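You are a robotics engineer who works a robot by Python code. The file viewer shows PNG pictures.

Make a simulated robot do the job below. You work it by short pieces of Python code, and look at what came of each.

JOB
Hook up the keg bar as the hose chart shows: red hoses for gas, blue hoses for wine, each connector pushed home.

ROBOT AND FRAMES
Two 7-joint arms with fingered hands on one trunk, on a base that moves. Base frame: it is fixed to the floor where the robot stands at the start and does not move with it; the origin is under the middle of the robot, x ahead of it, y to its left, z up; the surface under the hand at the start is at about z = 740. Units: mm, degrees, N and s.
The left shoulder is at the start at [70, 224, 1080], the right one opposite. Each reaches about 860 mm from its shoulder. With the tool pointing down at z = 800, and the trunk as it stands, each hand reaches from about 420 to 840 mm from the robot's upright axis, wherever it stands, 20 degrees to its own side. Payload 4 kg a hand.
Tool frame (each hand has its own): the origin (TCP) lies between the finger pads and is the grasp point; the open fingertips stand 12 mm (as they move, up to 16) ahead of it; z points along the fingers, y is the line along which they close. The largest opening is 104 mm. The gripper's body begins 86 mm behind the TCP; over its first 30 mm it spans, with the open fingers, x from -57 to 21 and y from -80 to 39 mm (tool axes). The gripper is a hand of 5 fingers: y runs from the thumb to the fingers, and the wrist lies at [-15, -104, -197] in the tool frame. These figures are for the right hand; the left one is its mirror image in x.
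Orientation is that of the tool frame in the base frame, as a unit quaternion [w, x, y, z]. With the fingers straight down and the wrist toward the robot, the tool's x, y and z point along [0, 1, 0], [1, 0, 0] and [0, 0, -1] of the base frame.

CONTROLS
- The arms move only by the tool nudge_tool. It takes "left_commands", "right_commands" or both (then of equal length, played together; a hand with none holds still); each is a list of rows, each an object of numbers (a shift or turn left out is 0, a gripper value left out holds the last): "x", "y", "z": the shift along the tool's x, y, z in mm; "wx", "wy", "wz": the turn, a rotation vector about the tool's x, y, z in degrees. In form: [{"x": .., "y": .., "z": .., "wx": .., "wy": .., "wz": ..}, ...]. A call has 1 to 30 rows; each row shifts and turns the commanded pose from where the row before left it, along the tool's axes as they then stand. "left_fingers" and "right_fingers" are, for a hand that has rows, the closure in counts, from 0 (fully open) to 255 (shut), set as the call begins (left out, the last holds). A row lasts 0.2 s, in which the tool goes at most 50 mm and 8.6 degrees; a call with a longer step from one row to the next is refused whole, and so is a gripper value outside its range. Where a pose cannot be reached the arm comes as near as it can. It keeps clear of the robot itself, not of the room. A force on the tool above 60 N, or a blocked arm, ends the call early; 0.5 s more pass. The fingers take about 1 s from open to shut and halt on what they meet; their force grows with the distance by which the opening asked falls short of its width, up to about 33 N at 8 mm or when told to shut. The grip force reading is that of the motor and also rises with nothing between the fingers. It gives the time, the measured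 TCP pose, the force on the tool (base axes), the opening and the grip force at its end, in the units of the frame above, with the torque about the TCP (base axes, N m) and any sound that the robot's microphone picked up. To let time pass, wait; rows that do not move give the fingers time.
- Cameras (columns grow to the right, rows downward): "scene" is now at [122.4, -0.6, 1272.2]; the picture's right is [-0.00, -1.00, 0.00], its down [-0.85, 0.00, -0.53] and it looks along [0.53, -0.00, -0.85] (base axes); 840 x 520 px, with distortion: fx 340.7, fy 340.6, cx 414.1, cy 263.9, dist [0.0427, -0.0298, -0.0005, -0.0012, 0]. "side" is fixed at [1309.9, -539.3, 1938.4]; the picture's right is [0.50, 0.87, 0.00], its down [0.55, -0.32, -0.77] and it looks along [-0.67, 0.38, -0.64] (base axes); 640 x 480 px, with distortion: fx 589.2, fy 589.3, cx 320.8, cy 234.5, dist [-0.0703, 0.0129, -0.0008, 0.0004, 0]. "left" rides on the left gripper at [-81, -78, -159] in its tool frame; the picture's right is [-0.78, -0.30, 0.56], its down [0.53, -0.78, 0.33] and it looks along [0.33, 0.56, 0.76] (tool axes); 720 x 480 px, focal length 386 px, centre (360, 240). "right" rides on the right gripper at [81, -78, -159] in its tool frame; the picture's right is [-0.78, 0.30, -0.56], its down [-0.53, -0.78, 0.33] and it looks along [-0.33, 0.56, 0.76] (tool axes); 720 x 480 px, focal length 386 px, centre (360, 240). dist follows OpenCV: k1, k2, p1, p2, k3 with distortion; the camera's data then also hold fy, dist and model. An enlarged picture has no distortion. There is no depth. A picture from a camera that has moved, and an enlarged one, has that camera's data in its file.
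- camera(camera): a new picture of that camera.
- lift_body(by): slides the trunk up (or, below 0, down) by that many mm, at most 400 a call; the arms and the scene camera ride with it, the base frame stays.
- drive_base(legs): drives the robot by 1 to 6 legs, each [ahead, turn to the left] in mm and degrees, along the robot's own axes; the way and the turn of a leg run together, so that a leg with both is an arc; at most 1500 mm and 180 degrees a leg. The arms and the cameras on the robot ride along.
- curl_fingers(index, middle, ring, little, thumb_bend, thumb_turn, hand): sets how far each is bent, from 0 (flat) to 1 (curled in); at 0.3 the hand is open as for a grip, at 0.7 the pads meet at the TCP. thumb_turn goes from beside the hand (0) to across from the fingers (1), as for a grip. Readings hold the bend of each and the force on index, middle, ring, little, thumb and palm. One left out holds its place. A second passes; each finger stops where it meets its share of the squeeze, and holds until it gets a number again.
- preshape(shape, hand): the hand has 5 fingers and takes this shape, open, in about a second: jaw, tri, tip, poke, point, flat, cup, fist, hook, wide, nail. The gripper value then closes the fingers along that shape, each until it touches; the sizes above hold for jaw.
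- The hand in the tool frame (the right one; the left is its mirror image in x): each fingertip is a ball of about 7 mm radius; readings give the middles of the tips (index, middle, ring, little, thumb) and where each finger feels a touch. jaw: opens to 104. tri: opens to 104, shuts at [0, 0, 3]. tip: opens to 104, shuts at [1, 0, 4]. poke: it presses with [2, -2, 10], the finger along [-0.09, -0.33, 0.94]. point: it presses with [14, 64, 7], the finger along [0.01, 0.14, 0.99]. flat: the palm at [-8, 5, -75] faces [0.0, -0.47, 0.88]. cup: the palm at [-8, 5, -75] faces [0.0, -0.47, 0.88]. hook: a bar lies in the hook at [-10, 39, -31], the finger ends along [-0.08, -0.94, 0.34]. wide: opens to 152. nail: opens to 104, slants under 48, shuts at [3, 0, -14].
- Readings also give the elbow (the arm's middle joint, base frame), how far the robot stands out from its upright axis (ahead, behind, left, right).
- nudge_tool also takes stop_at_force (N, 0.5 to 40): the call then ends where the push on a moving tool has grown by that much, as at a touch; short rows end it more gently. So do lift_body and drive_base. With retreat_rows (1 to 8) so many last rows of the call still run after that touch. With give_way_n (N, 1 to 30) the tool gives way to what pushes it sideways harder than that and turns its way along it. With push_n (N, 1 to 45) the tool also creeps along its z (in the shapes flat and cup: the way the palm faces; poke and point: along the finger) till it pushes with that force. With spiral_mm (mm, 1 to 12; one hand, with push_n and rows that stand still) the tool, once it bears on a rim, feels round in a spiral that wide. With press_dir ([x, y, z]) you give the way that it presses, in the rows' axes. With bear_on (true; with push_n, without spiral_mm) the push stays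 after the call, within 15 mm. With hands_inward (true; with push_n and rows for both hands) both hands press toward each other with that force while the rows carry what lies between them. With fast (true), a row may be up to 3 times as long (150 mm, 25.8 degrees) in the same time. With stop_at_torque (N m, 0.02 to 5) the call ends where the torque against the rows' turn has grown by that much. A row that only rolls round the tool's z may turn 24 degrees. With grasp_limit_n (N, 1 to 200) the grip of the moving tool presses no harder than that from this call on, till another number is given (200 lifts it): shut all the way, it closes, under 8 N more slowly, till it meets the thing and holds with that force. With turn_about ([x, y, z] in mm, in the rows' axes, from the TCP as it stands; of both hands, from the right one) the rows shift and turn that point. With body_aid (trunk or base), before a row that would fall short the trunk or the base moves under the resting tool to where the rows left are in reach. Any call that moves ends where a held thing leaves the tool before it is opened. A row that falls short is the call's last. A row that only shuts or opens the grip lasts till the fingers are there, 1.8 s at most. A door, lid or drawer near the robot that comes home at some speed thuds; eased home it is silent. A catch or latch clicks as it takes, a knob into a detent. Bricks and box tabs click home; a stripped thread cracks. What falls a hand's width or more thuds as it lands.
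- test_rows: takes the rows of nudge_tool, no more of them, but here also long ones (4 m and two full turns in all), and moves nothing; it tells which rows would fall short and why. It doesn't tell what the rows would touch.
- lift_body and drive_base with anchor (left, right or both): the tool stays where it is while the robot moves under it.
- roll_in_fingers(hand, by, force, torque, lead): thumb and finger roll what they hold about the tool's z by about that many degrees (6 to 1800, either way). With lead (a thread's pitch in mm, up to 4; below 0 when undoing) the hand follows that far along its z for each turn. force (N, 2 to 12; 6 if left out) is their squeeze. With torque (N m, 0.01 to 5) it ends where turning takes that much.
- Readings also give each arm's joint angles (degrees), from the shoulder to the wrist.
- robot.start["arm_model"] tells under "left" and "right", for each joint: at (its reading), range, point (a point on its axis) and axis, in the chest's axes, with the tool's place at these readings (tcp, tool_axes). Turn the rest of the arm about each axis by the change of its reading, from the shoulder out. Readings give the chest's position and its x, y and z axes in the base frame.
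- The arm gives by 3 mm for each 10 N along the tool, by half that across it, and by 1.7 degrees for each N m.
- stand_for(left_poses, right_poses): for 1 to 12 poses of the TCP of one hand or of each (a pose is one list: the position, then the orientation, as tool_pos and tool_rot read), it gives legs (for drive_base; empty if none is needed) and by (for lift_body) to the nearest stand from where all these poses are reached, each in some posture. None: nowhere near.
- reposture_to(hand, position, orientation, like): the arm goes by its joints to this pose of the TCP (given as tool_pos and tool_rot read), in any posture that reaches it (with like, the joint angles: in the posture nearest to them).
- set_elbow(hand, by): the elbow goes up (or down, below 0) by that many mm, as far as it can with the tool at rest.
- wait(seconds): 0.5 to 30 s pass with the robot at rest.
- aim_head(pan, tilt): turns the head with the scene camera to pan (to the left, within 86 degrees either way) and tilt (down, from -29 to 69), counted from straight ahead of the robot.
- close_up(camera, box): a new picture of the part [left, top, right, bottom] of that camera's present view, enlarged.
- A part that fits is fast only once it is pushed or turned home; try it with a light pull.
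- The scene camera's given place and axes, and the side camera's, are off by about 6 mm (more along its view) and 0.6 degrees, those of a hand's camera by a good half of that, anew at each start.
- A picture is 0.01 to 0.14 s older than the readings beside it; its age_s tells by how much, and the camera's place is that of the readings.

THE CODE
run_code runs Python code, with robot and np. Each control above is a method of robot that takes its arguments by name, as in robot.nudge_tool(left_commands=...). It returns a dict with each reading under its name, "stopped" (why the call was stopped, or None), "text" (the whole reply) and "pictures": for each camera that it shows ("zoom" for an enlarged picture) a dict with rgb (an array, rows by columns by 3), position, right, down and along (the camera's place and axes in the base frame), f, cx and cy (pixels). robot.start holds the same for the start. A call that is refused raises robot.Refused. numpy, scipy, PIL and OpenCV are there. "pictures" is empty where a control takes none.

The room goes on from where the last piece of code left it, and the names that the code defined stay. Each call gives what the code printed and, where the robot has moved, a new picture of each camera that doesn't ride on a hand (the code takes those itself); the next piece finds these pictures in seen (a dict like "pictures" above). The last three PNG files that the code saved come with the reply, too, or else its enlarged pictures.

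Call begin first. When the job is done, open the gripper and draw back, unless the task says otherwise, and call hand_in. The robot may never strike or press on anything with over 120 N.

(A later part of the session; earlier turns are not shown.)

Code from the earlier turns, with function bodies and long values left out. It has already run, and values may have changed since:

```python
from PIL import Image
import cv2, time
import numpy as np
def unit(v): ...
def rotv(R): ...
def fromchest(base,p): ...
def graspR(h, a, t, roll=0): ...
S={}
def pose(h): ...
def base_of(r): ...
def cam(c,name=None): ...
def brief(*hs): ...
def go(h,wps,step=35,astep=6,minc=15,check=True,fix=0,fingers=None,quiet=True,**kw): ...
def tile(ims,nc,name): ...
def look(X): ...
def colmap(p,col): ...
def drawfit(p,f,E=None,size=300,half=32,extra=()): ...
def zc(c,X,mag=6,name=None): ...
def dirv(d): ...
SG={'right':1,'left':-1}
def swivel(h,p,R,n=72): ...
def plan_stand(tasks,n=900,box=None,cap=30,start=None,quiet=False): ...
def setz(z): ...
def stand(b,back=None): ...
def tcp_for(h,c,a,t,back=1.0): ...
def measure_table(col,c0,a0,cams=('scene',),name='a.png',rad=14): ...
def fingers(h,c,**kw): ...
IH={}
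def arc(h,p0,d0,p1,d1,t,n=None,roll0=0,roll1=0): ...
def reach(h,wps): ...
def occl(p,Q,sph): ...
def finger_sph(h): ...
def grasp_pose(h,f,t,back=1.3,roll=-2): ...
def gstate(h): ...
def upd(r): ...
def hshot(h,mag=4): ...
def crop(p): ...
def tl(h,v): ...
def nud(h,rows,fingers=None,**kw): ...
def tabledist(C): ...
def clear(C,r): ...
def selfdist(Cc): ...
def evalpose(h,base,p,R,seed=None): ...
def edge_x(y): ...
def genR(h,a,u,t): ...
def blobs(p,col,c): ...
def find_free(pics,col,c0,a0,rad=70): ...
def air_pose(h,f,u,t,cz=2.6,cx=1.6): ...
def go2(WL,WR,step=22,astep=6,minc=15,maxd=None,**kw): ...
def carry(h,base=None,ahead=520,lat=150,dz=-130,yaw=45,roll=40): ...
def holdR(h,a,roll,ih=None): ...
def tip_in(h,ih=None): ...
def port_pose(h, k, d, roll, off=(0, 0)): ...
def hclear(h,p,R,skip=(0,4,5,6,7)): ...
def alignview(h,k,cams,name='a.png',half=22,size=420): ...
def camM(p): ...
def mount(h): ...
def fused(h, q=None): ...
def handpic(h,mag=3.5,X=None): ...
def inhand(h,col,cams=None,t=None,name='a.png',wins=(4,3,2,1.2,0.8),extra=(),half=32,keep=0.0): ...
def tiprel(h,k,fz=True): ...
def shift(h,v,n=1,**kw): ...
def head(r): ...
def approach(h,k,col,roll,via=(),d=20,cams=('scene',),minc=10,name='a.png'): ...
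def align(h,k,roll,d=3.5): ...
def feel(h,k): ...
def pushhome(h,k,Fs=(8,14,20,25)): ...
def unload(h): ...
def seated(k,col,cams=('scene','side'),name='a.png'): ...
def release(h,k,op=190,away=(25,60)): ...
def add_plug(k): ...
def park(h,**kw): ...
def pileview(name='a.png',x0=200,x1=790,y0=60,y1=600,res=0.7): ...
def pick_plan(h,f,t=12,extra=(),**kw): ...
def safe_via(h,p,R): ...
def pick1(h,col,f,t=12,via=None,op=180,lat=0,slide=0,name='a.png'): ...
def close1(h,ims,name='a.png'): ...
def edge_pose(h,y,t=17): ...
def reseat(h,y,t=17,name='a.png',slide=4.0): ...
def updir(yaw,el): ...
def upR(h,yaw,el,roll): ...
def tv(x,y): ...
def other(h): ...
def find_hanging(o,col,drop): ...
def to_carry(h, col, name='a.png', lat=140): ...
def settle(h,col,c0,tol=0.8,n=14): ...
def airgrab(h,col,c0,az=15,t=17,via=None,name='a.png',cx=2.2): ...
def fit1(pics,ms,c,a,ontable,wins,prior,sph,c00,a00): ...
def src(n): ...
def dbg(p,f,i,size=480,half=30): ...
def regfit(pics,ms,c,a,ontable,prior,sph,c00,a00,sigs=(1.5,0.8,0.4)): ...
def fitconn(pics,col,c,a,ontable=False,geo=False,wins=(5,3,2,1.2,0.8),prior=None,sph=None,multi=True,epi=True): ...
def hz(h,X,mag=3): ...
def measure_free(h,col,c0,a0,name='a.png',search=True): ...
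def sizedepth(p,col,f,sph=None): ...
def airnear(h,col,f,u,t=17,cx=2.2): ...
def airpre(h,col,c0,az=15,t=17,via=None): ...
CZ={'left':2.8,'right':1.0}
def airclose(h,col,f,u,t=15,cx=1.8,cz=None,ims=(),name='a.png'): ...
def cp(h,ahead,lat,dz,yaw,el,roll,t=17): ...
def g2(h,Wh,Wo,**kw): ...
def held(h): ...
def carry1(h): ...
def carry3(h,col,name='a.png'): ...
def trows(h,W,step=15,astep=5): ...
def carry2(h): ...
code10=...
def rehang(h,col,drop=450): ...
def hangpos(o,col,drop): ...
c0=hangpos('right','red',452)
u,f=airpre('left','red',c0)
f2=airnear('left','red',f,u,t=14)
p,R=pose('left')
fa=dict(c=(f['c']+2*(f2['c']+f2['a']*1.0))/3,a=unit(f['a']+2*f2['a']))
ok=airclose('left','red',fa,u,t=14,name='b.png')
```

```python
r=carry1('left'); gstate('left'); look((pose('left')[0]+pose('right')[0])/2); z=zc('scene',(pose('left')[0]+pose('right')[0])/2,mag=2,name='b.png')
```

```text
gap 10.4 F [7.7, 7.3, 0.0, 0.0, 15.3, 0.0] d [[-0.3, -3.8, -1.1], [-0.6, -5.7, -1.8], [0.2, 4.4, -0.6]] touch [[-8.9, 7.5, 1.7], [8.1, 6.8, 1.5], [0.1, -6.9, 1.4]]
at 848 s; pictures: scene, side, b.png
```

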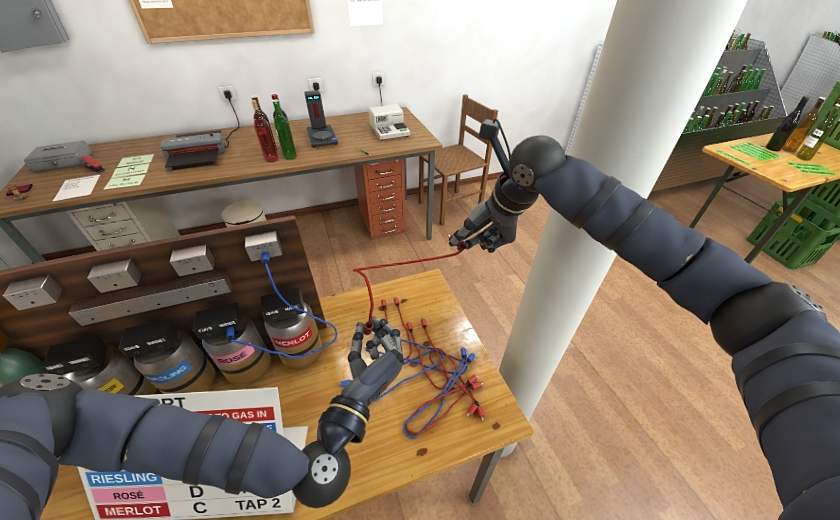

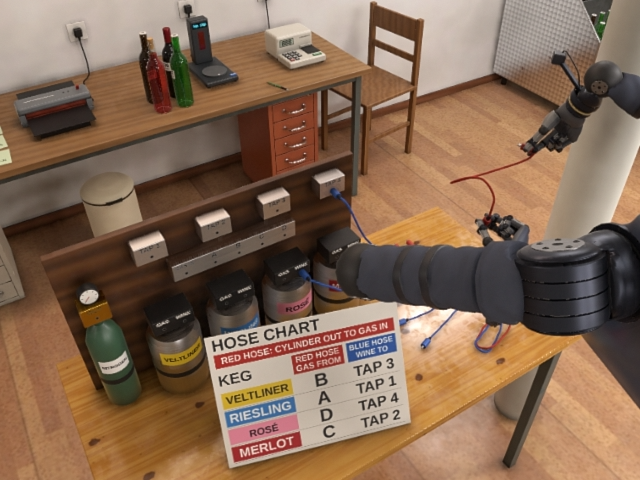

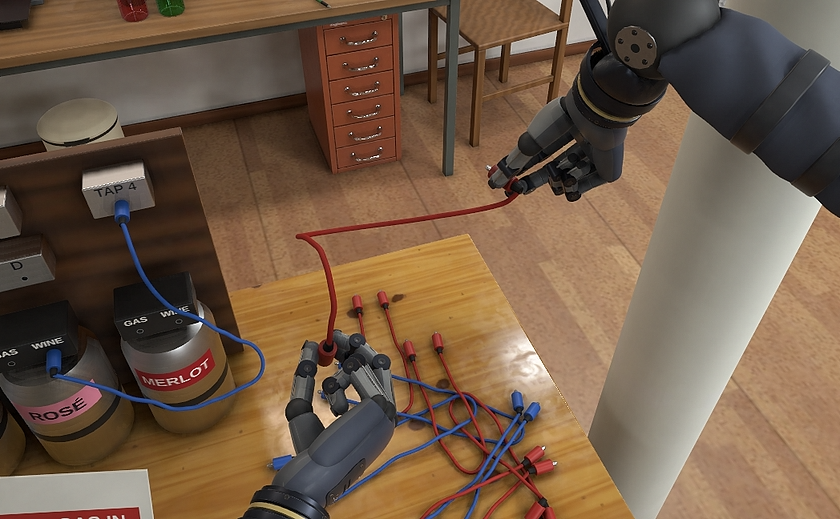

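```python
r=carry2('left'); brief('left'); look((pose('left')[0]+pose('right')[0])/2); z=zc('scene',(pose('left')[0]+pose('right')[0])/2,mag=2,name='b.png')
if np.linalg.norm(S['left_force'])<2.5:
    tt=np.radians(11); IH['left']=(np.array([-0.5,0,0.5]),np.array([-np.cos(tt),0,np.sin(tt)]))
    print(carry3('left','red'))
```

```text
STOPPED stopped in row 10 (left hand): the held thing left the tool; the commanded pose is now the measured one
t 850.8 stopped stopped in row 10 (left hand): the held thing left the tool; the commanded pose is now the measured one base [1141.   160.7  166.3 1433.9]
  left [622.4, 217.2, 1175.1] [-0.583, -0.244, 0.775, 0.004] F [-1.0, 0.2, -0.2] gap 0.0 grip 0.0 q [53.0, 29.0, -96.0, 120.0, -36.0, -90.0, 28.0]
{'err': 115.4, 'jm': 3, 'q': array([  37.,  -20.,    5.,  107.,  -13., -112.,   66.]), 'bar': (273, 8), 'chart': (224, 0), 'pillar': (352, 24), 'plugs': (275, 8), 'table': (342, 33)} {'err': 0.0, 'jm': 26, 'q': array([ 93.,  41., -80., 101.,  89., -89., 131.]), 'bar': (386, 0), 'chart': (426, 0), 'pillar': (153, 15), 'plugs': (417, 0), 'table': (453, 5)} 78.73413367050992 222.2209731785904
Traceback (most recent call last):
  File "code147", line 4, in <module>
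    print(carry3('left','red'))
          ~~~~~~^^^^^^^^^^^^^^
Exception: path not clear
at 852 s; pictures: scene, side, b.png
```

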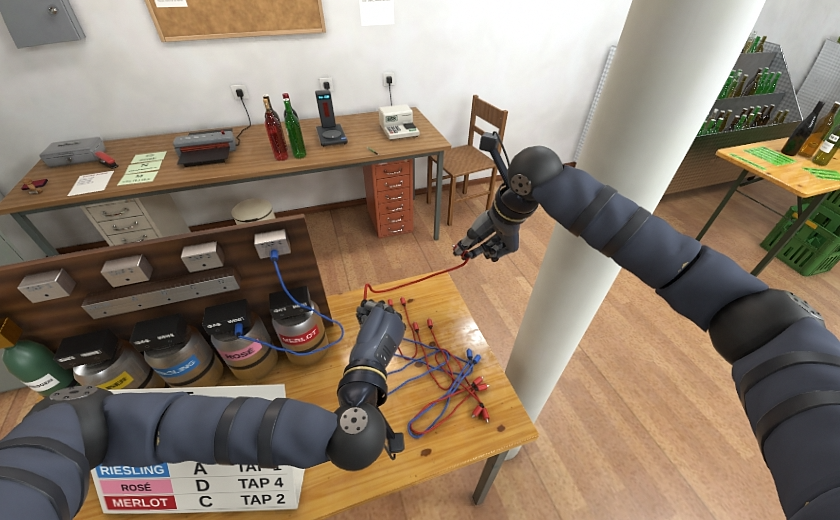

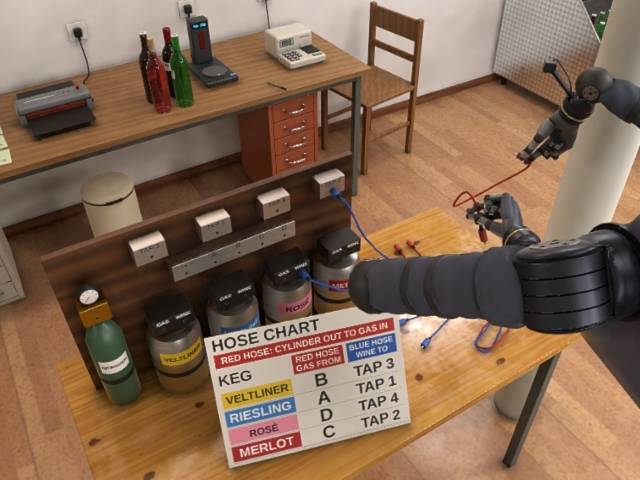

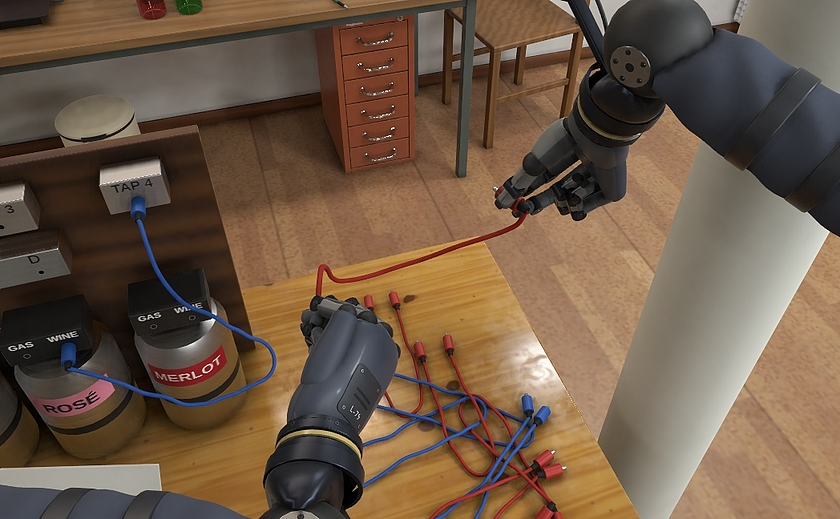

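```python
b=base_of(S); hd=b[2]; gstate('right')
Rtd=genR('left',[0,0,-1],dirv(hd+15),14)
up=(fromchest(b,[535,-10,35]),graspR('right',updir(hd+90,42),20,10))
nud('left',[{}]*3,215)
r=g2('left',[(np.array([630,260,1130.]),Rtd),(np.array([630,305,1095.]),Rtd)],[cp('right',570,70,-80,60,25,25),up],minc=25,step=12)
brief('left'); brief('right'); look([620,300,1150]); z=zc('scene',pose('left')[0],mag=4,name='a.png'); Image.fromarray(np.asarray(cam('left')['rgb'])).save('l.png')
```

```text
gap 9.0 F [8.4, 9.5, 0.1, 0.0, 17.1, 0.1] d [[0.0, -4.2, 1.8], [1.5, -4.2, -1.1], [0.8, 5.1, -0.8]] touch [[9.2, 8.6, 5.2], [-8.1, 7.1, 2.4], [1.0, -6.9, 2.3]]
t 860.2 stopped None base [1141.1  160.7  166.3 1433.9]
  left [630.7, 305.1, 1096.0] [-0.617, -0.007, 0.787, -0.005] F [0.1, -1.2, 0.2] gap 18.0 grip 0.0 q [56.0, 22.0, -106.0, 106.0, -34.0, -69.0, 21.0]
t 860.2 stopped None base [1141.1  160.7  166.3 1433.9]
  right [623.5, 298.4, 1470.5] [-0.352, -0.542, 0.661, -0.381] F [-0.2, -0.7, -0.5] gap 9.0 grip 17.6 q [72.0, 36.0, -42.0, 107.0, 81.0, -66.0, 82.0]
at 862 s; pictures: scene, side, a.png, l.png
```

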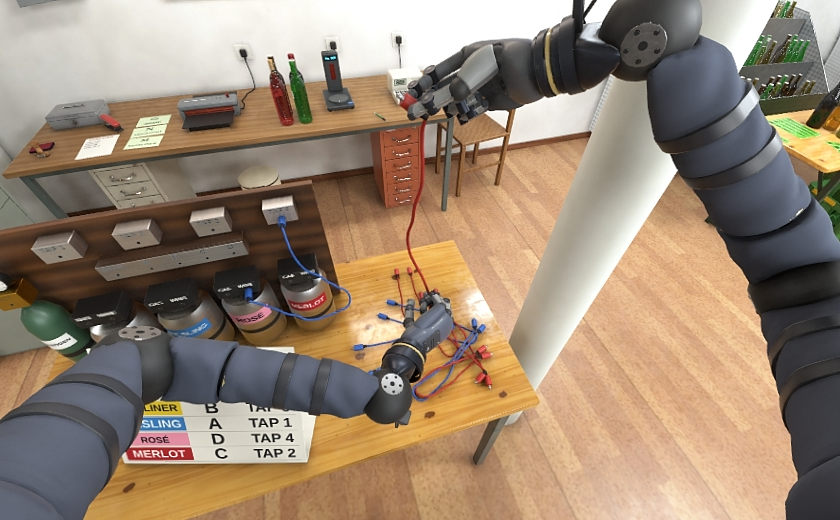

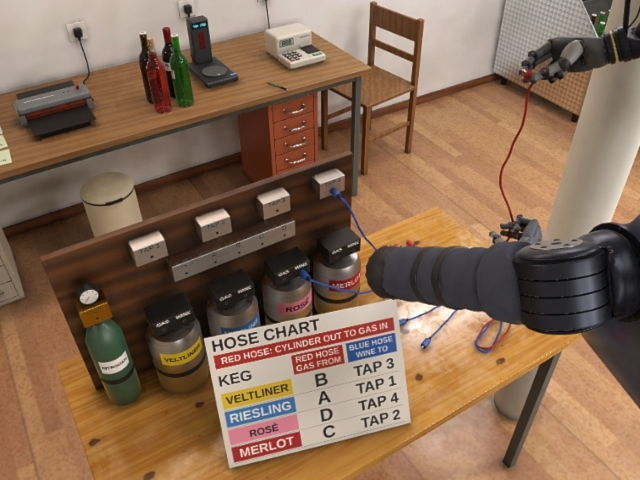

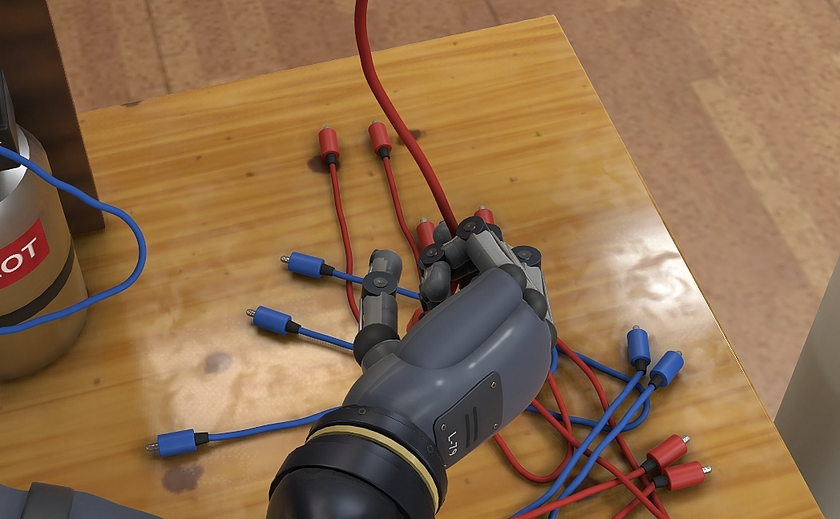

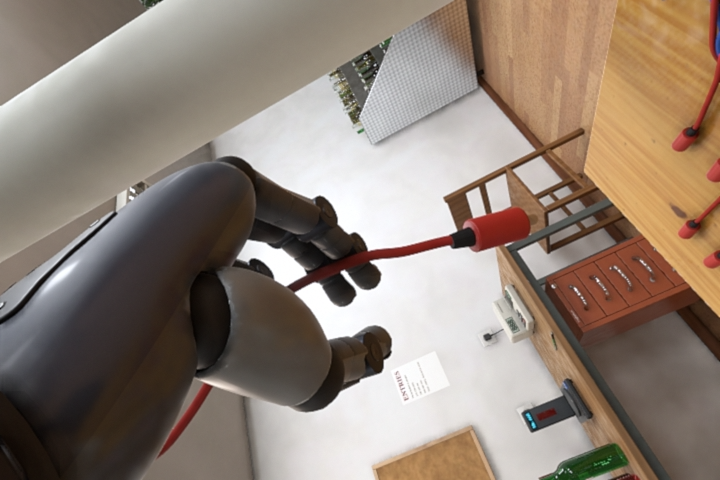

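```python
fingers('left',150); p,R=pose('left'); u=dirv(hd+15)
go('left',[(p+R[:,1]*12,R),(p+R[:,1]*8-u*75,R),(np.array([620,312,1025.])-u*75-R[:,1]*10,R)],step=10)
upd(robot.wait(seconds=3)); c0=np.array([620,314,1021.]); look(c0); settle('left','red',c0)
f=measure_free('left','red',c0,[-0.2,-0.1,-1]); gstate('right')
```

```text
settled after 2
free [ 581.1   329.56 1026.09] [-0.4   0.22 -0.89] [40, 14] (0.49, 0.308, 0.67, [-8.1]) dz -6.6
   gap 9.0 F [8.4, 9.2, 0.1, 0.0, 17.0, 0.0] d [[0.2, -5.1, 2.1], [1.5, -4.5, -1.7], [0.6, 4.4, -1.0]] touch [[9.4, 7.7, 5.5], [-8.1, 6.8, 1.8], [0.8, -7.6, 2.1]]
at 876 s; pictures: scene, side, a.png
```

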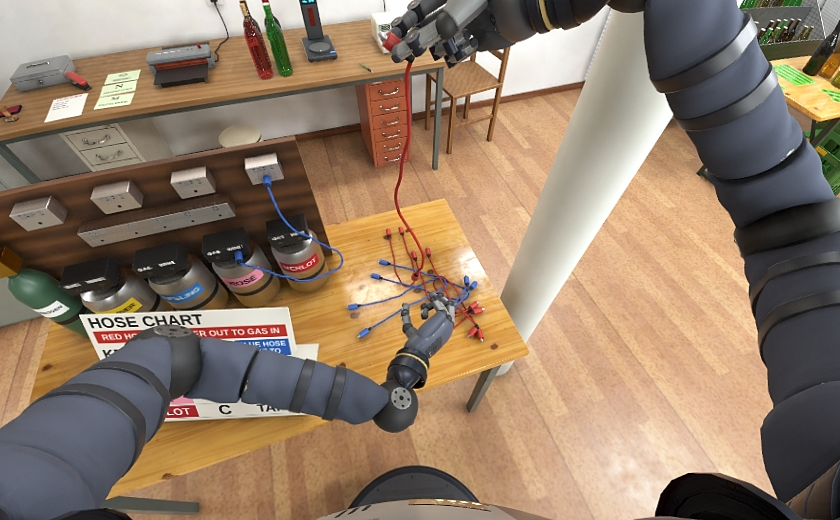

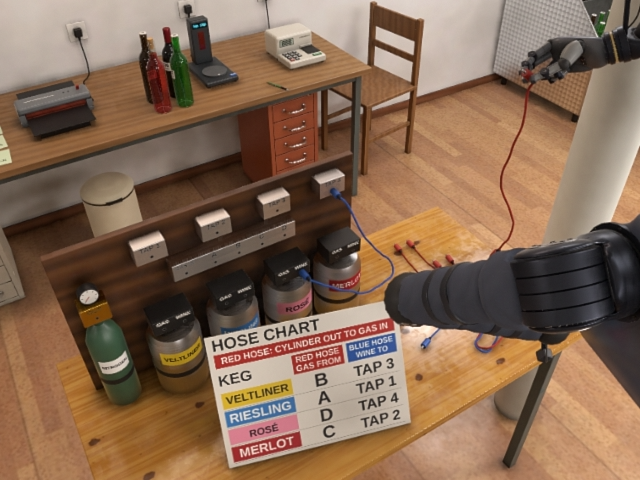

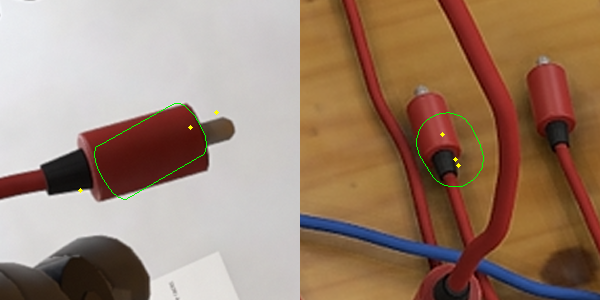

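```python
code10+=r'''
def touchm(h,n=6):
    T=[];D=[]
    for i in range(n):
        nud(h,[{}]); tc=S.get(h+'_touch') or [None]*5; ft=np.array(S[h+'_fingertips'])
        if all(tc[j] is not None for j in (0,1,4)): T.append([tc[j] for j in (0,1,4)]); D.append([np.array(tc[j])-ft[j] for j in (0,1,4)])
    if not T: print('   no touch'); return None
    T=np.mean(T,0); D=np.mean(D,0); M=T[:,2].mean()
    print('   touch z',T[:,2].round(1),'M %.2f'%M,'dz',D[:,2].round(1),'dx',D[:,0].round(1),'x',T[:,0].round(1),'y',T[:,1].round(1),'gap',S[h+'_finger_gap'],'F',[S[h+'_finger forces'][j] for j in (0,1,4)])
    return M
def airclose(h,col,f,u,t=15,cx=2.0,cz=None,name='a.png',tries=3,M0=2.75):
    p,R=air_pose(h,f,u,t,cx=cx,cz=CZ[h] if cz is None else cz); ims=[]; ray=unit([-0.46*SG[h],0.33,0.83]); ok=False
    go(h,[(p,R)],step=6)
    for k in range(tries):
        nud(h,[{}]*4,198); ims.append(crop(hshot(h)))
        r=nud(h,[{}]*10,255,grasp_limit_n=18); M=touchm(h); ims.append(crop(hshot(h)))
        if M is None: break
        if abs(M-M0)<0.55: ok=True; break
        if k==tries-1: break
        d=float(np.clip((M-M0)/0.45,-3.5,3.5)); nud(h,[{}]*3,175); w=ray*d/0.83; w[1]*=0.3
        nud(h,[dict(x=w[0],y=w[1],z=w[2])]+[{}]*2); print('   regrip',round(d,1)); settle(h,col,f['c'],n=6)
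    tile(ims,2,name)
    tt=np.radians(t+4); IH[h]=(np.array([SG[h]*cx,0,2.4]),np.array([SG[h]*np.cos(tt),0,np.sin(tt)]))
    return ok and held(h)
'''
open('/workdir/runs/start0/lib10.py','w').write(code10); exec(code10)
touchm('right')
f=measure_free('left','red',np.array([620,316,1022.]),[-0.37,-0.1,-0.92],search=False)
```

```text
touch z [5.1 2.  1.7] M 2.91 dz [ 1.7 -1.5 -1.4] dx [-0.3  1.4  0.7] x [ 8.8 -8.2  0.9] y [ 8.3  7.  -6.9] gap 9.0 F [8.3, 9.2, 17.2]
free [ 621.65  315.47 1022.14] [-0.3  -0.06 -0.95] [72, 44] (0.22, 0.13, 0.08, [1.4]) dz 4.2
at 878 s; pictures: scene, side, a.png
```

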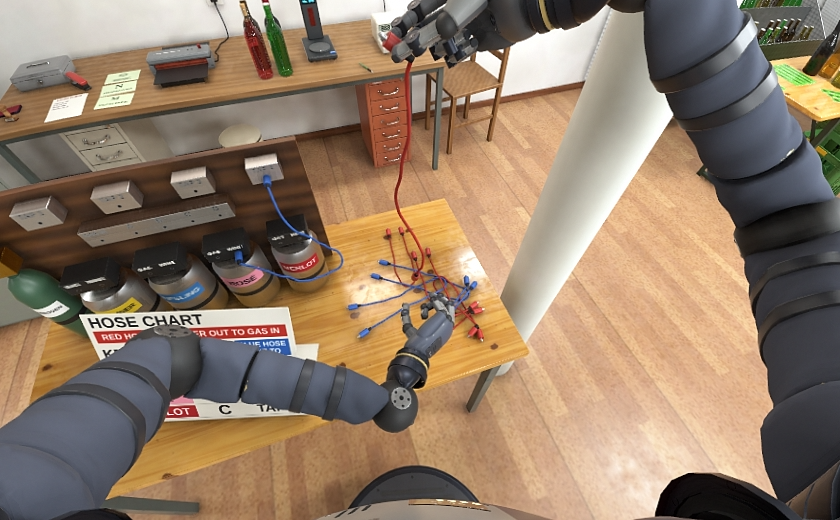

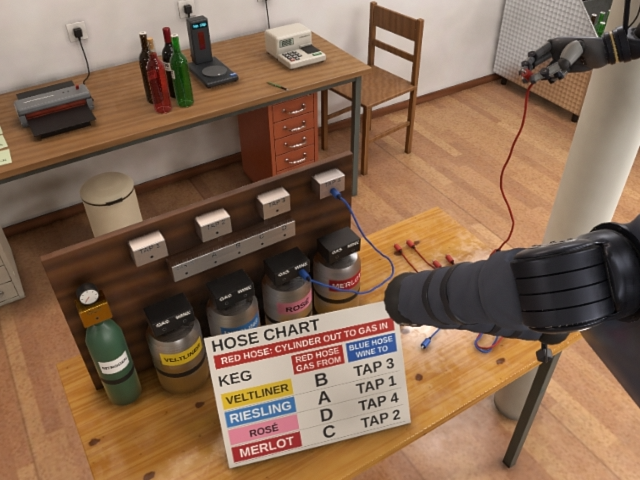

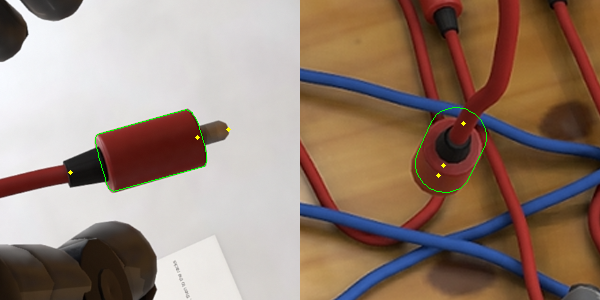

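```python
code10+=r'''
def cleanmask(p,m,c,dia=10.5):
    k=p['f']/((c-p['position'])@p['along']); im=np.asarray(p['rgb']).astype(np.float32)
    el=lambda d:cv2.getStructuringElement(cv2.MORPH_ELLIPSE,(int(d*k)|1,)*2)
    dark=((im.max(2)<62)&(im.max(2)-im.min(2)<28)).astype(np.uint8); col=(m>0.5).astype(np.uint8)
    dark&=cv2.morphologyEx(col,cv2.MORPH_CLOSE,el(13))
    u=cv2.morphologyEx(col|dark,cv2.MORPH_CLOSE,el(1.6)); o=cv2.morphologyEx(u,cv2.MORPH_OPEN,el(dia))
    return np.maximum(m*cv2.dilate(o,el(2.2)),cv2.erode(o,el(1.4))).astype(np.float32)
_cm=colmap
def colmap(p,col):
    if 'mask' in p: return p['mask']
    im=np.asarray(p['rgb']).astype(np.float32); R_,G_,B_=im[...,0],im[...,1],im[...,2]
    if col=='blue': v=(B_-R_)/(B_+R_+25); m=(v-0.10)/0.22
    else:
        v=(R_-G_)/(R_+G_+25); w=(G_-B_)/(R_+25); m=np.minimum((v-0.20)/0.17,(0.21-w)/0.12)
        m=np.maximum(m,np.minimum((v-0.08)/0.14,(0.085-w)/0.04))
    return np.clip(m,0,1)
def measure_free(h,col,c0,a0,name='a.png',search=True):
    c0=np.array(c0,float); pics=[hz(h,c0,2 if search else 3.5),zc('scene',c0,mag=4 if search else 6)]
    pics[1]['mask']=cleanmask(pics[1],colmap(pics[1],col),c0)
    c=find_free(pics,col,c0,a0) if search else c0
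    sph=finger_sph(h); f=fitconn(pics,col,c,a0,sph=sph); d=0
    if f['n'][0]>30: d,_=sizedepth(pics[0],col,f,sph)
    f['ims']=[drawfit(p,f,half=40) for p in pics]; f['pics']=pics
    print('free',f['c'],f['a'],f['n'],f['rms'],'dz',round(d,1))
    if name: tile(f['ims'],len(pics),name)
    return f
'''
open('/workdir/runs/start0/lib10.py','w').write(code10); exec(code10)
f=measure_free('left','red',np.array([620,316,1022.]),[-0.37,-0.1,-0.92],search=True)
P2=f['pics']; tile([dbg(P2[0],f,0,size=360),dbg(P2[1],f,1,size=360)]+[drawfit(dict(p,rgb=np.dstack([colmap(p,'red')*255]*3)),f,size=360,half=30) for p in P2],4,'a.png')
```

```text
free [ 624.3   314.37 1021.79] [-0.31 -0.05 -0.95] [81, 59] (0.34, 0.124, 0.29, [1.1]) dz 4.0
at 878 s; pictures: a.png
```

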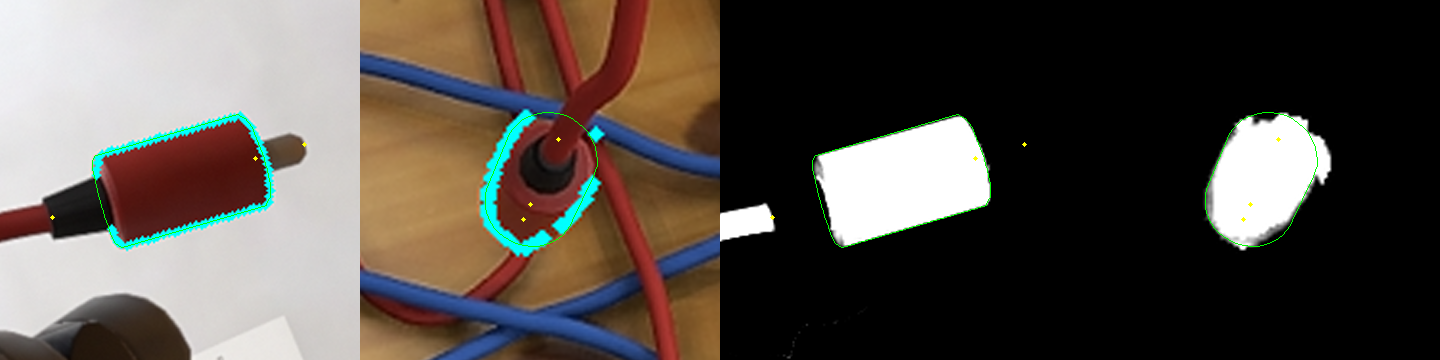

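```python
pl_,Rl=pose('left'); pr_,Rr=pose('right'); d=np.array([0,-95,0.])
go2([(pl_+d*0.08,Rl),(pl_+d*0.92,Rl),(pl_+d,Rl)],[(pr_+d*0.08,Rr),(pr_+d*0.92,Rr),(pr_+d,Rr)],step=4,minc=25)
c0=f['c']+d; look(c0); upd(robot.wait(seconds=3)); settle('left','red',c0)
f=measure_free('left','red',c0,[-0.37,-0.1,-0.92],search=True)
P2=f['pics']; tile([dbg(P2[0],f,0,size=360),dbg(P2[1],f,1,size=360)]+[drawfit(dict(p,rgb=np.dstack([colmap(p,'red')*255]*3)),f,size=360,half=30) for p in P2],4,'a.png')
```

```text
settled after 2
free [ 622.28  216.46 1022.46] [-0.18 -0.33 -0.93] [78, 77] (0.27, 0.105, 0.29, [-0.5]) dz 2.6
at 890 s; pictures: scene, side, a.png
```

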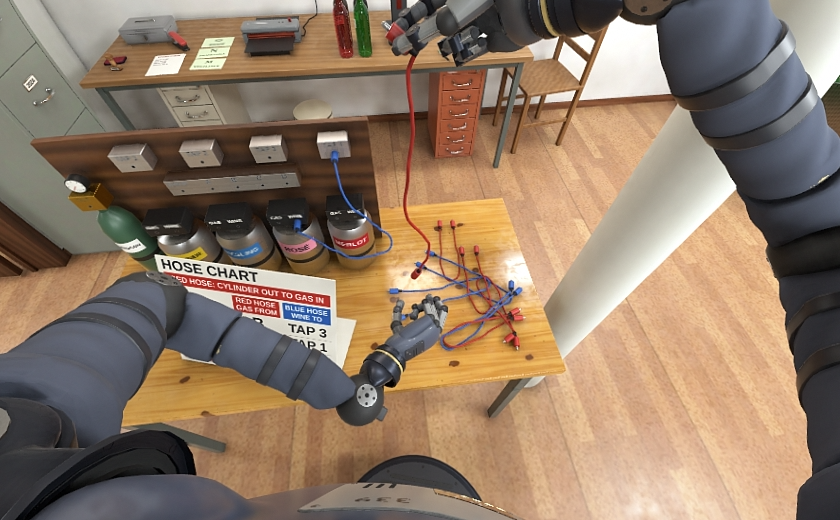

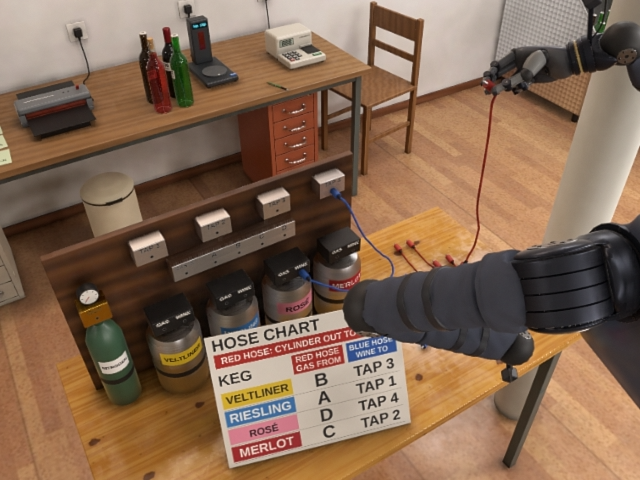

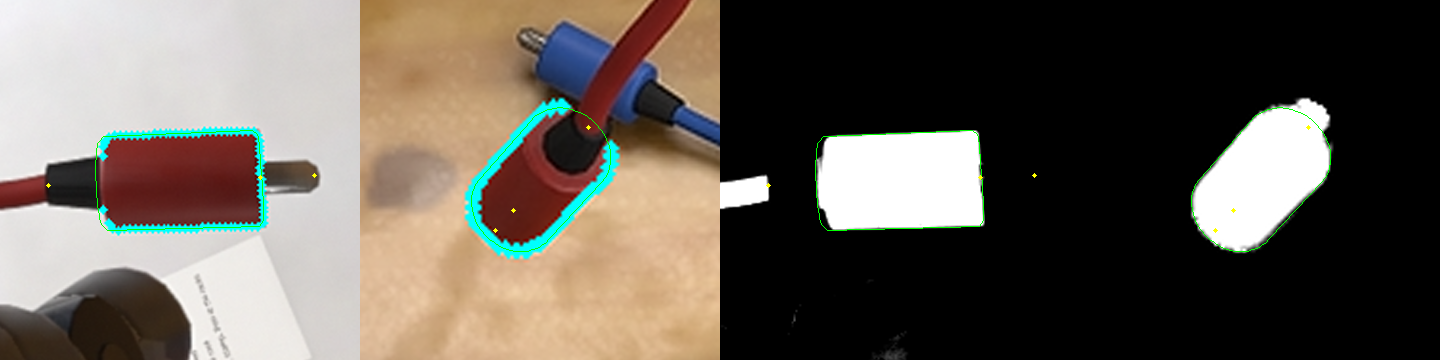

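```python
f2=airnear('left','red',f,u,t=15); tile(f2['ims'],2,'b.png')
if min(f2['n'])>35 and np.linalg.norm(f2['c']-f['c'])<5:
    fa=dict(c=(f['c']+2*f2['c'])/3,a=unit(f['a']+2*f2['a']))
    print(airclose('left','red',fa,u,t=15,cz=3.2)); brief('left')
```

```text
settled after 3
free [ 621.21  215.98 1021.24] [-0.17 -0.34 -0.92] [73, 77] (0.13, 0.079, 0.05, [0.1]) dz 1.4
   touch z [6.  3.2 4.1] M 4.44 dz [ 2.1 -1.   0.7] dx [-0.6 -0.1  0.3] x [-7.9  7.9  0. ] y [ 7.2  7.5 -8. ] gap 8.2 F [8.2, 8.2, 16.4]
   regrip 3.5
settled after 2
   touch z [5.  3.  3.8] M 3.91 dz [ 0.7 -0.8  1. ] dx [ 0.1 -0.2  0.7] x [-8.2  7.8  0.8] y [ 9.1  8.3 -7.1] gap 9.6 F [7.2, 9.6, 17.0]
   regrip 2.6
settled after 2
   no touch
False
t 926.4 stopped None base [1140.7  160.3  166.3 1434.1]
  left [618.1, 218.9, 1026.6] [-0.664, 0.11, 0.727, -0.135] F [0.3, 0.8, 0.1] gap 0.3 grip 8.5 q [56.0, 28.0, -117.0, 102.0, -38.0, -69.0, 13.0]
at 926 s; pictures: scene, side, b.png, a.png
```

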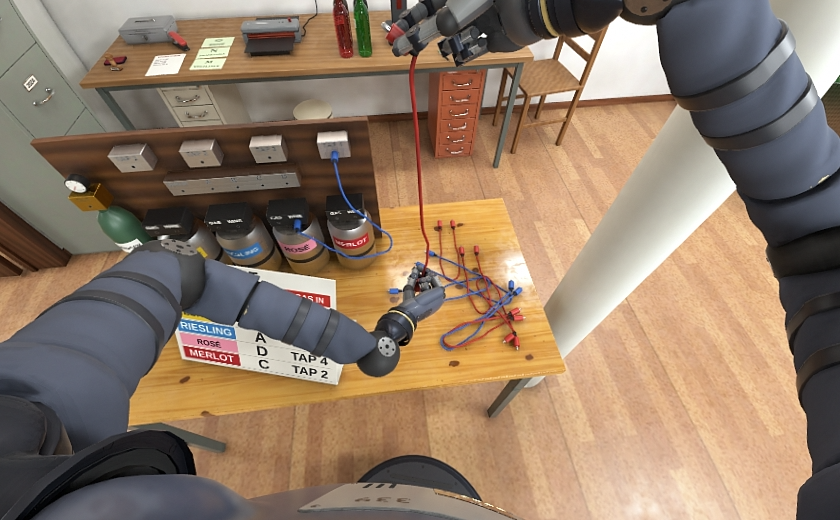

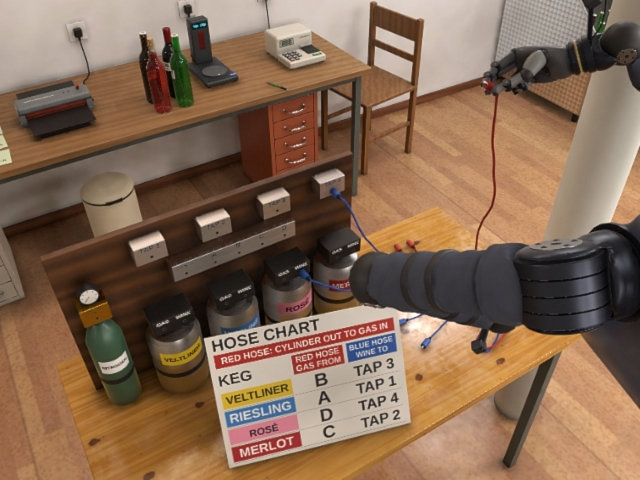

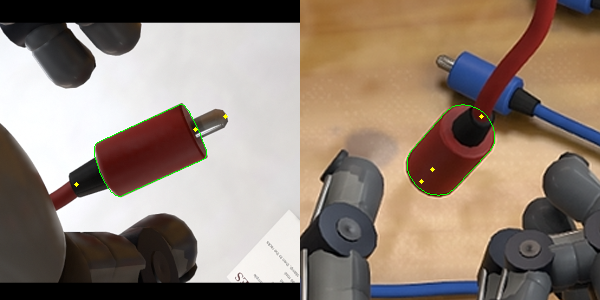

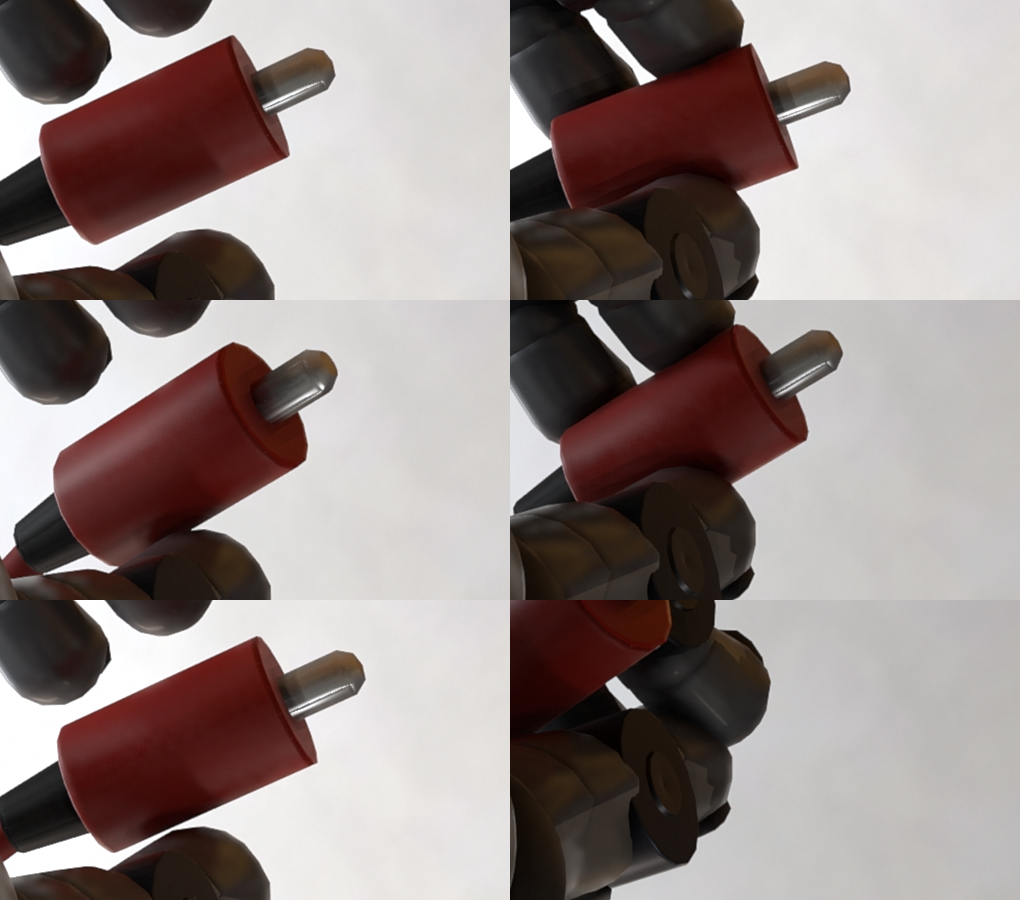

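```python
code10+=r'''
CZ={'left':1.1,'right':1.0}
def airback(h,d=14,op=150):
    nud(h,[{}]*4,op); p,R=pose(h); dn=R@np.array([-SG[h]*0.26,0,0.966]); go(h,[(p-dn*d,R)],step=7,check=False)
def airlook(h,col,f,n=5,tol=1.3):
    # measure till two fits in a row agree
    last=None
    for i in range(n):
        g=measure_free(h,col,f['c'],f['a'],name=None,search=False)
        good=min(g['n'])>30 and g['rms'][1]<0.16
        if good and last is not None and np.linalg.norm(g['c']-last['c'])<tol+0.8 and np.linalg.norm(g['a']-last['a'])<0.07:
            return dict(g,c=(g['c']*2+last['c'])/3,a=unit(g['a']*2+last['a']),ok=True)
        last=g if good else None
        if good: f=g
        upd(robot.wait(seconds=2.3))
    return dict(g,ok=False)
def airclose(h,col,f,u,t=15,cx=2.0,cz=None,name='a.png',M0=2.75):
    p,R=air_pose(h,f,u,t,cx=cx,cz=CZ[h] if cz is None else cz); ims=[]
    go(h,[(p,R)],step=7,check=False,fingers=185); nud(h,[{}]*2,198); ims.append(crop(hshot(h)))
    r=nud(h,[{}]*8,255,grasp_limit_n=18); M=touchm(h,5); ims.append(crop(hshot(h))); tile(ims,2,name)
    tt=np.radians(t+4); IH[h]=(np.array([SG[h]*cx,0,2.4]),np.array([SG[h]*np.cos(tt),0,np.sin(tt)]))
    return M is not None and abs(M-M0)<0.7 and held(h)
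'''
open('/workdir/runs/start0/lib10.py','w').write(code10); exec(code10)
airback('left',18); upd(robot.wait(seconds=4)); settle('left','red',f2['c'])
f=measure_free('left','red',f2['c'],f2['a'],name='b.png'); touchm('right',3)
```

```text
settled after 2
free [ 629.51  219.06 1021.34] [-0.28  0.26 -0.93] [74, 66] (0.26, 0.112, 0.19, [0.5]) dz 0.9
   touch z [5.3 2.  1.6] M 2.97 dz [ 1.4 -1.5 -1.9] dx [-0.2  1.9 -0.4] x [ 9.4 -7.7  0.6] y [ 8.3  7.2 -7.5] gap 7.7 F [8.6, 8.7, 17.1]
at 937 s; pictures: scene, side, b.png
```

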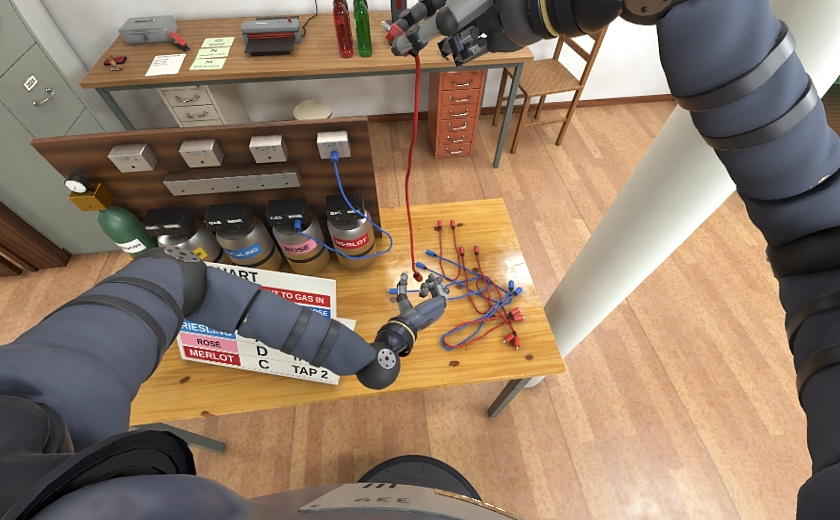

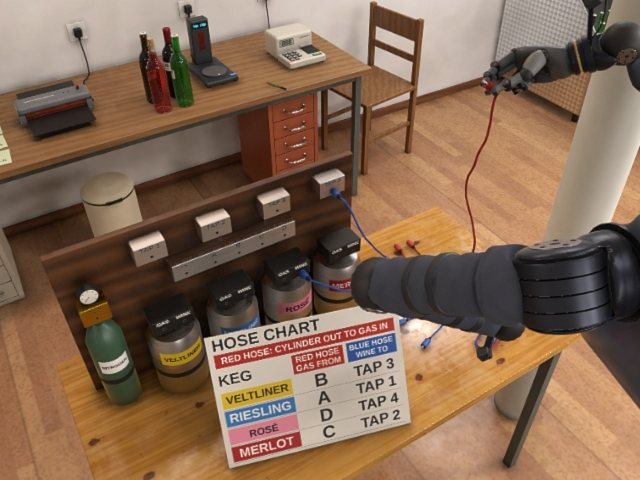

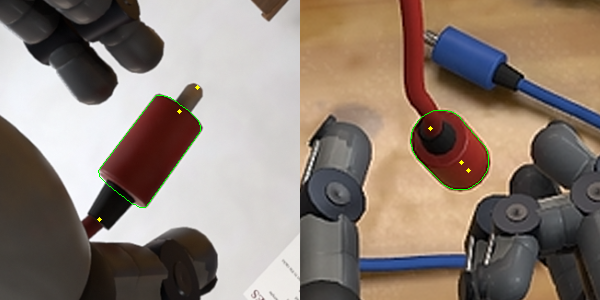

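```python
nud('right',[{}],255,grasp_limit_n=12)
p,R=air_pose('left',f,u,14,cx=2,cz=1.1); dn=unit(R[:,2]-f['a']*(R[:,2]@f['a']))
go('left',[(p-dn*14,R)],step=10)
g=airlook('left','red',f); tile(g['ims'],2,'b.png')
if g['ok']: print(airclose('left','red',g,u,t=14))
brief('left'); gstate('right')
```

```text
free [ 630.38  218.33 1022.56] [-0.29  0.25 -0.92] [61, 62] (0.41, 0.158, 0.8, [1.2]) dz 7.9
free [ 629.97  218.26 1022.39] [-0.31  0.26 -0.91] [61, 67] (0.37, 0.152, 0.7, [1.4]) dz 6.5
   touch z [2.7 1.3 1. ] M 1.67 dz [-1.3 -1.6 -0.7] dx [-0.4 -0.4 -1.2] x [-8.9  9.2 -1. ] y [ 5.8  5.9 -7.5] gap 8.2 F [10.2, 6.8, 16.9]
False
t 948.4 stopped None base [1140.7  160.3  166.3 1433.6]
  left [630.6, 218.6, 1025.1] [0.719, 0.109, -0.68, -0.089] F [0.2, 0.4, 0.3] gap 8.2 grip 17.6 q [44.0, 24.0, -116.0, 85.0, -73.0, -82.0, 54.0]
   gap 7.6 F [4.6, 7.6, 0.0, 0.1, 11.9, 0.0] d [[0.3, -4.5, 1.1], [0.6, -3.5, -2.5], [-0.3, 5.0, -0.2]] touch [[9.2, 7.7, 5.0], [-8.5, 6.9, 1.4], [0.0, -7.1, 2.3]]
at 948 s; pictures: scene, side, b.png, a.png
```

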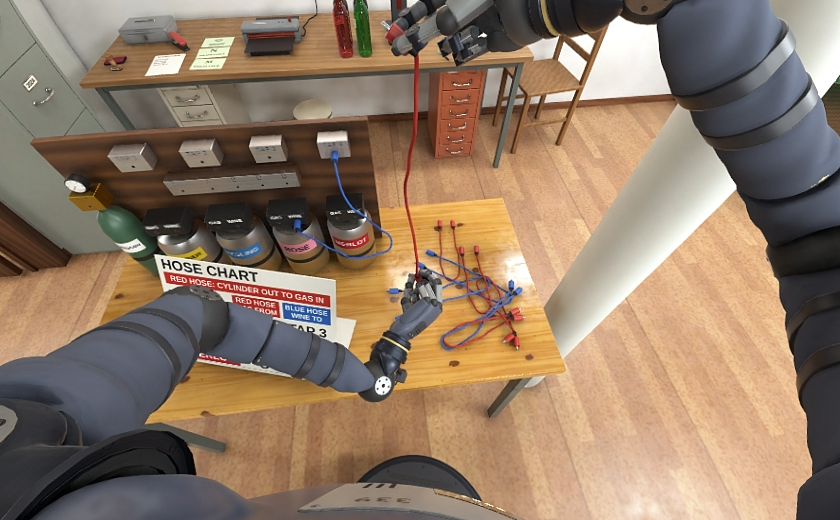

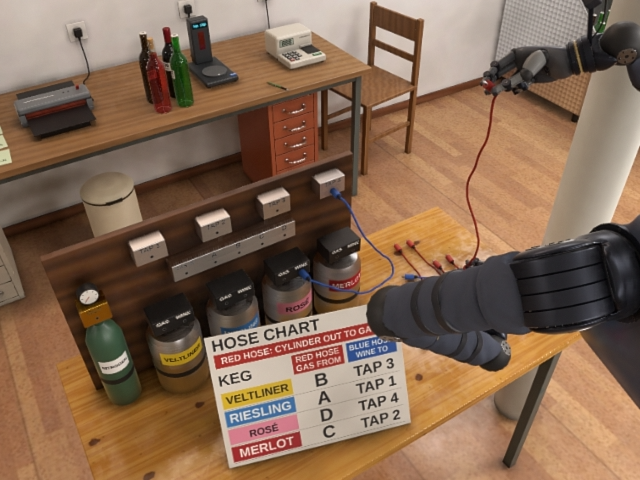

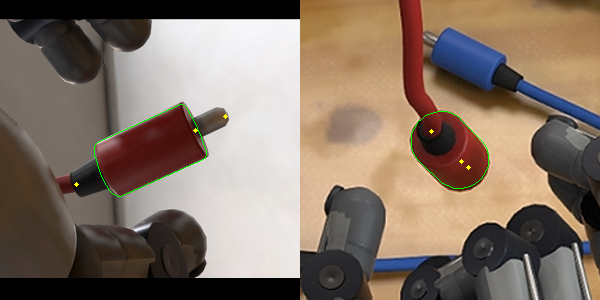

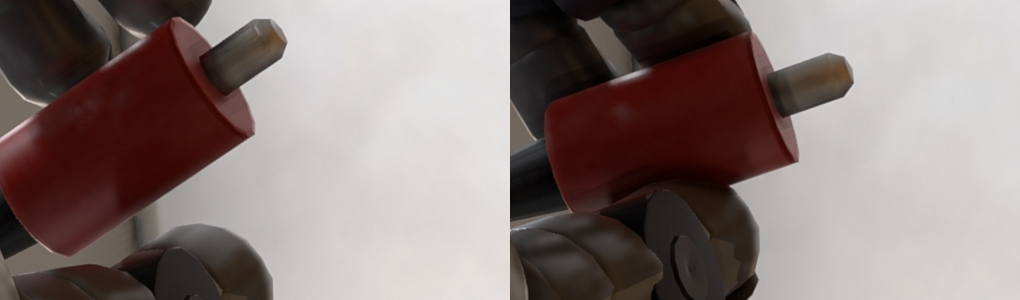

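```python
code10+=r'''
def airservo(h,col,f,u,t=14,cx=2.0,cz=None,op=180,n=8,name='a.png',M0=2.75,tol=1.3):
    cz=CZ[h] if cz is None else cz; nud(h,[{}]*3,op); last=None
    for i in range(n):
        upd(robot.wait(seconds=1.2))
        g=measure_free(h,col,f['c'],f['a'],name=None,search=False)
        if min(g['n'])<22 or g['rms'][1]>0.2: last=None; continue
        p0,R0=pose(h); p,R=air_pose(h,g,u,t,cx=cx,cz=cz); e=R0.T@(p-p0); ea=np.degrees(rotv(R0.T@R)); mv=9 if last is None else np.linalg.norm(g['c']-last['c'])
        print('   err',e.round(1),ea.round(0),'moved',round(mv,1)); f=g; last=g
        if abs(e[0])<tol+0.3 and abs(e[1])<2.2 and abs(e[2])<tol and np.linalg.norm(ea[1:])<6 and mv<2.2:
            r=nud(h,[dict(x=e[0]*0.5,y=e[1]*0.5,z=e[2]*0.5)]+[{}]*7,255,grasp_limit_n=14); M=touchm(h,5)
            tile(g['ims']+[crop(hshot(h))[:,(30 if h=='left' else 130):][:,:300]],3,name)
            tt=np.radians(t+4); IH[h]=(np.array([SG[h]*cx,0,2.4]),np.array([SG[h]*np.cos(tt),0,np.sin(tt)]))
            return M,g
        if mv<4 or mv==9: go(h,[(p0+(p-p0)*0.85,R)],step=5,check=False)
    tile(g['ims'],2,name); return None,f
'''
open('/workdir/runs/start0/lib10.py','w').write(code10); exec(code10)
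M,g=airservo('left','red',g,u,cz=1.6); print(M); gstate('right')
```

```text
free [ 628.7   218.81 1021.82] [-0.27  0.36 -0.89] [62, 57] (0.39, 0.17, 0.26, [-0.5]) dz -0.2
   err [-1.1  0.   0.3] [ 0. -2. -6.] moved 9
free [ 627.69  218.92 1022.14] [-0.38  0.38 -0.85] [63, 46] (0.32, 0.173, 0.09, [-1.8]) dz -1.4
   err [-0.2 -0.   0.6] [ 0.  6. -3.] moved 1.1
free [ 630.66  218.26 1021.54] [-0.18  0.32 -0.93] [82, 61] (0.22, 0.112, 0.32, [0.9]) dz -0.3
   err [ 1.  -0.8 -0.9] [ -0. -11.   5.] moved 3.1
free [ 627.56  219.17 1022.64] [-0.3   0.36 -0.88] [76, 22] (0.34, 0.222, 0.07, [-3.1]) dz -0.0
free [ 627.72  219.12 1022.58] [-0.3   0.36 -0.88] [77, 20] (0.32, 0.221, 0.03, [-2.8]) dz 0.0
free [ 627.66  219.19 1022.29] [-0.29  0.36 -0.89] [70, 21] (0.32, 0.222, 0.33, [-2.8]) dz -1.2
free [ 627.6   219.18 1022.37] [-0.3   0.36 -0.88] [73, 21] (0.32, 0.221, 0.24, [-2.9]) dz -0.6
free [ 627.64  219.18 1022.37] [-0.29  0.36 -0.89] [72, 21] (0.32, 0.221, 0.24, [-2.9]) dz -1.0
None
   gap 9.1 F [5.6, 7.0, 0.0, 0.1, 12.3, 0.1] d [[0.2, -3.1, 1.9], [1.2, -3.5, -1.6], [1.1, 4.8, -0.2]] touch [[9.1, 9.1, 5.8], [-7.9, 6.9, 2.3], [1.1, -7.2, 2.8]]
at 962 s; pictures: scene, side, a.png
```

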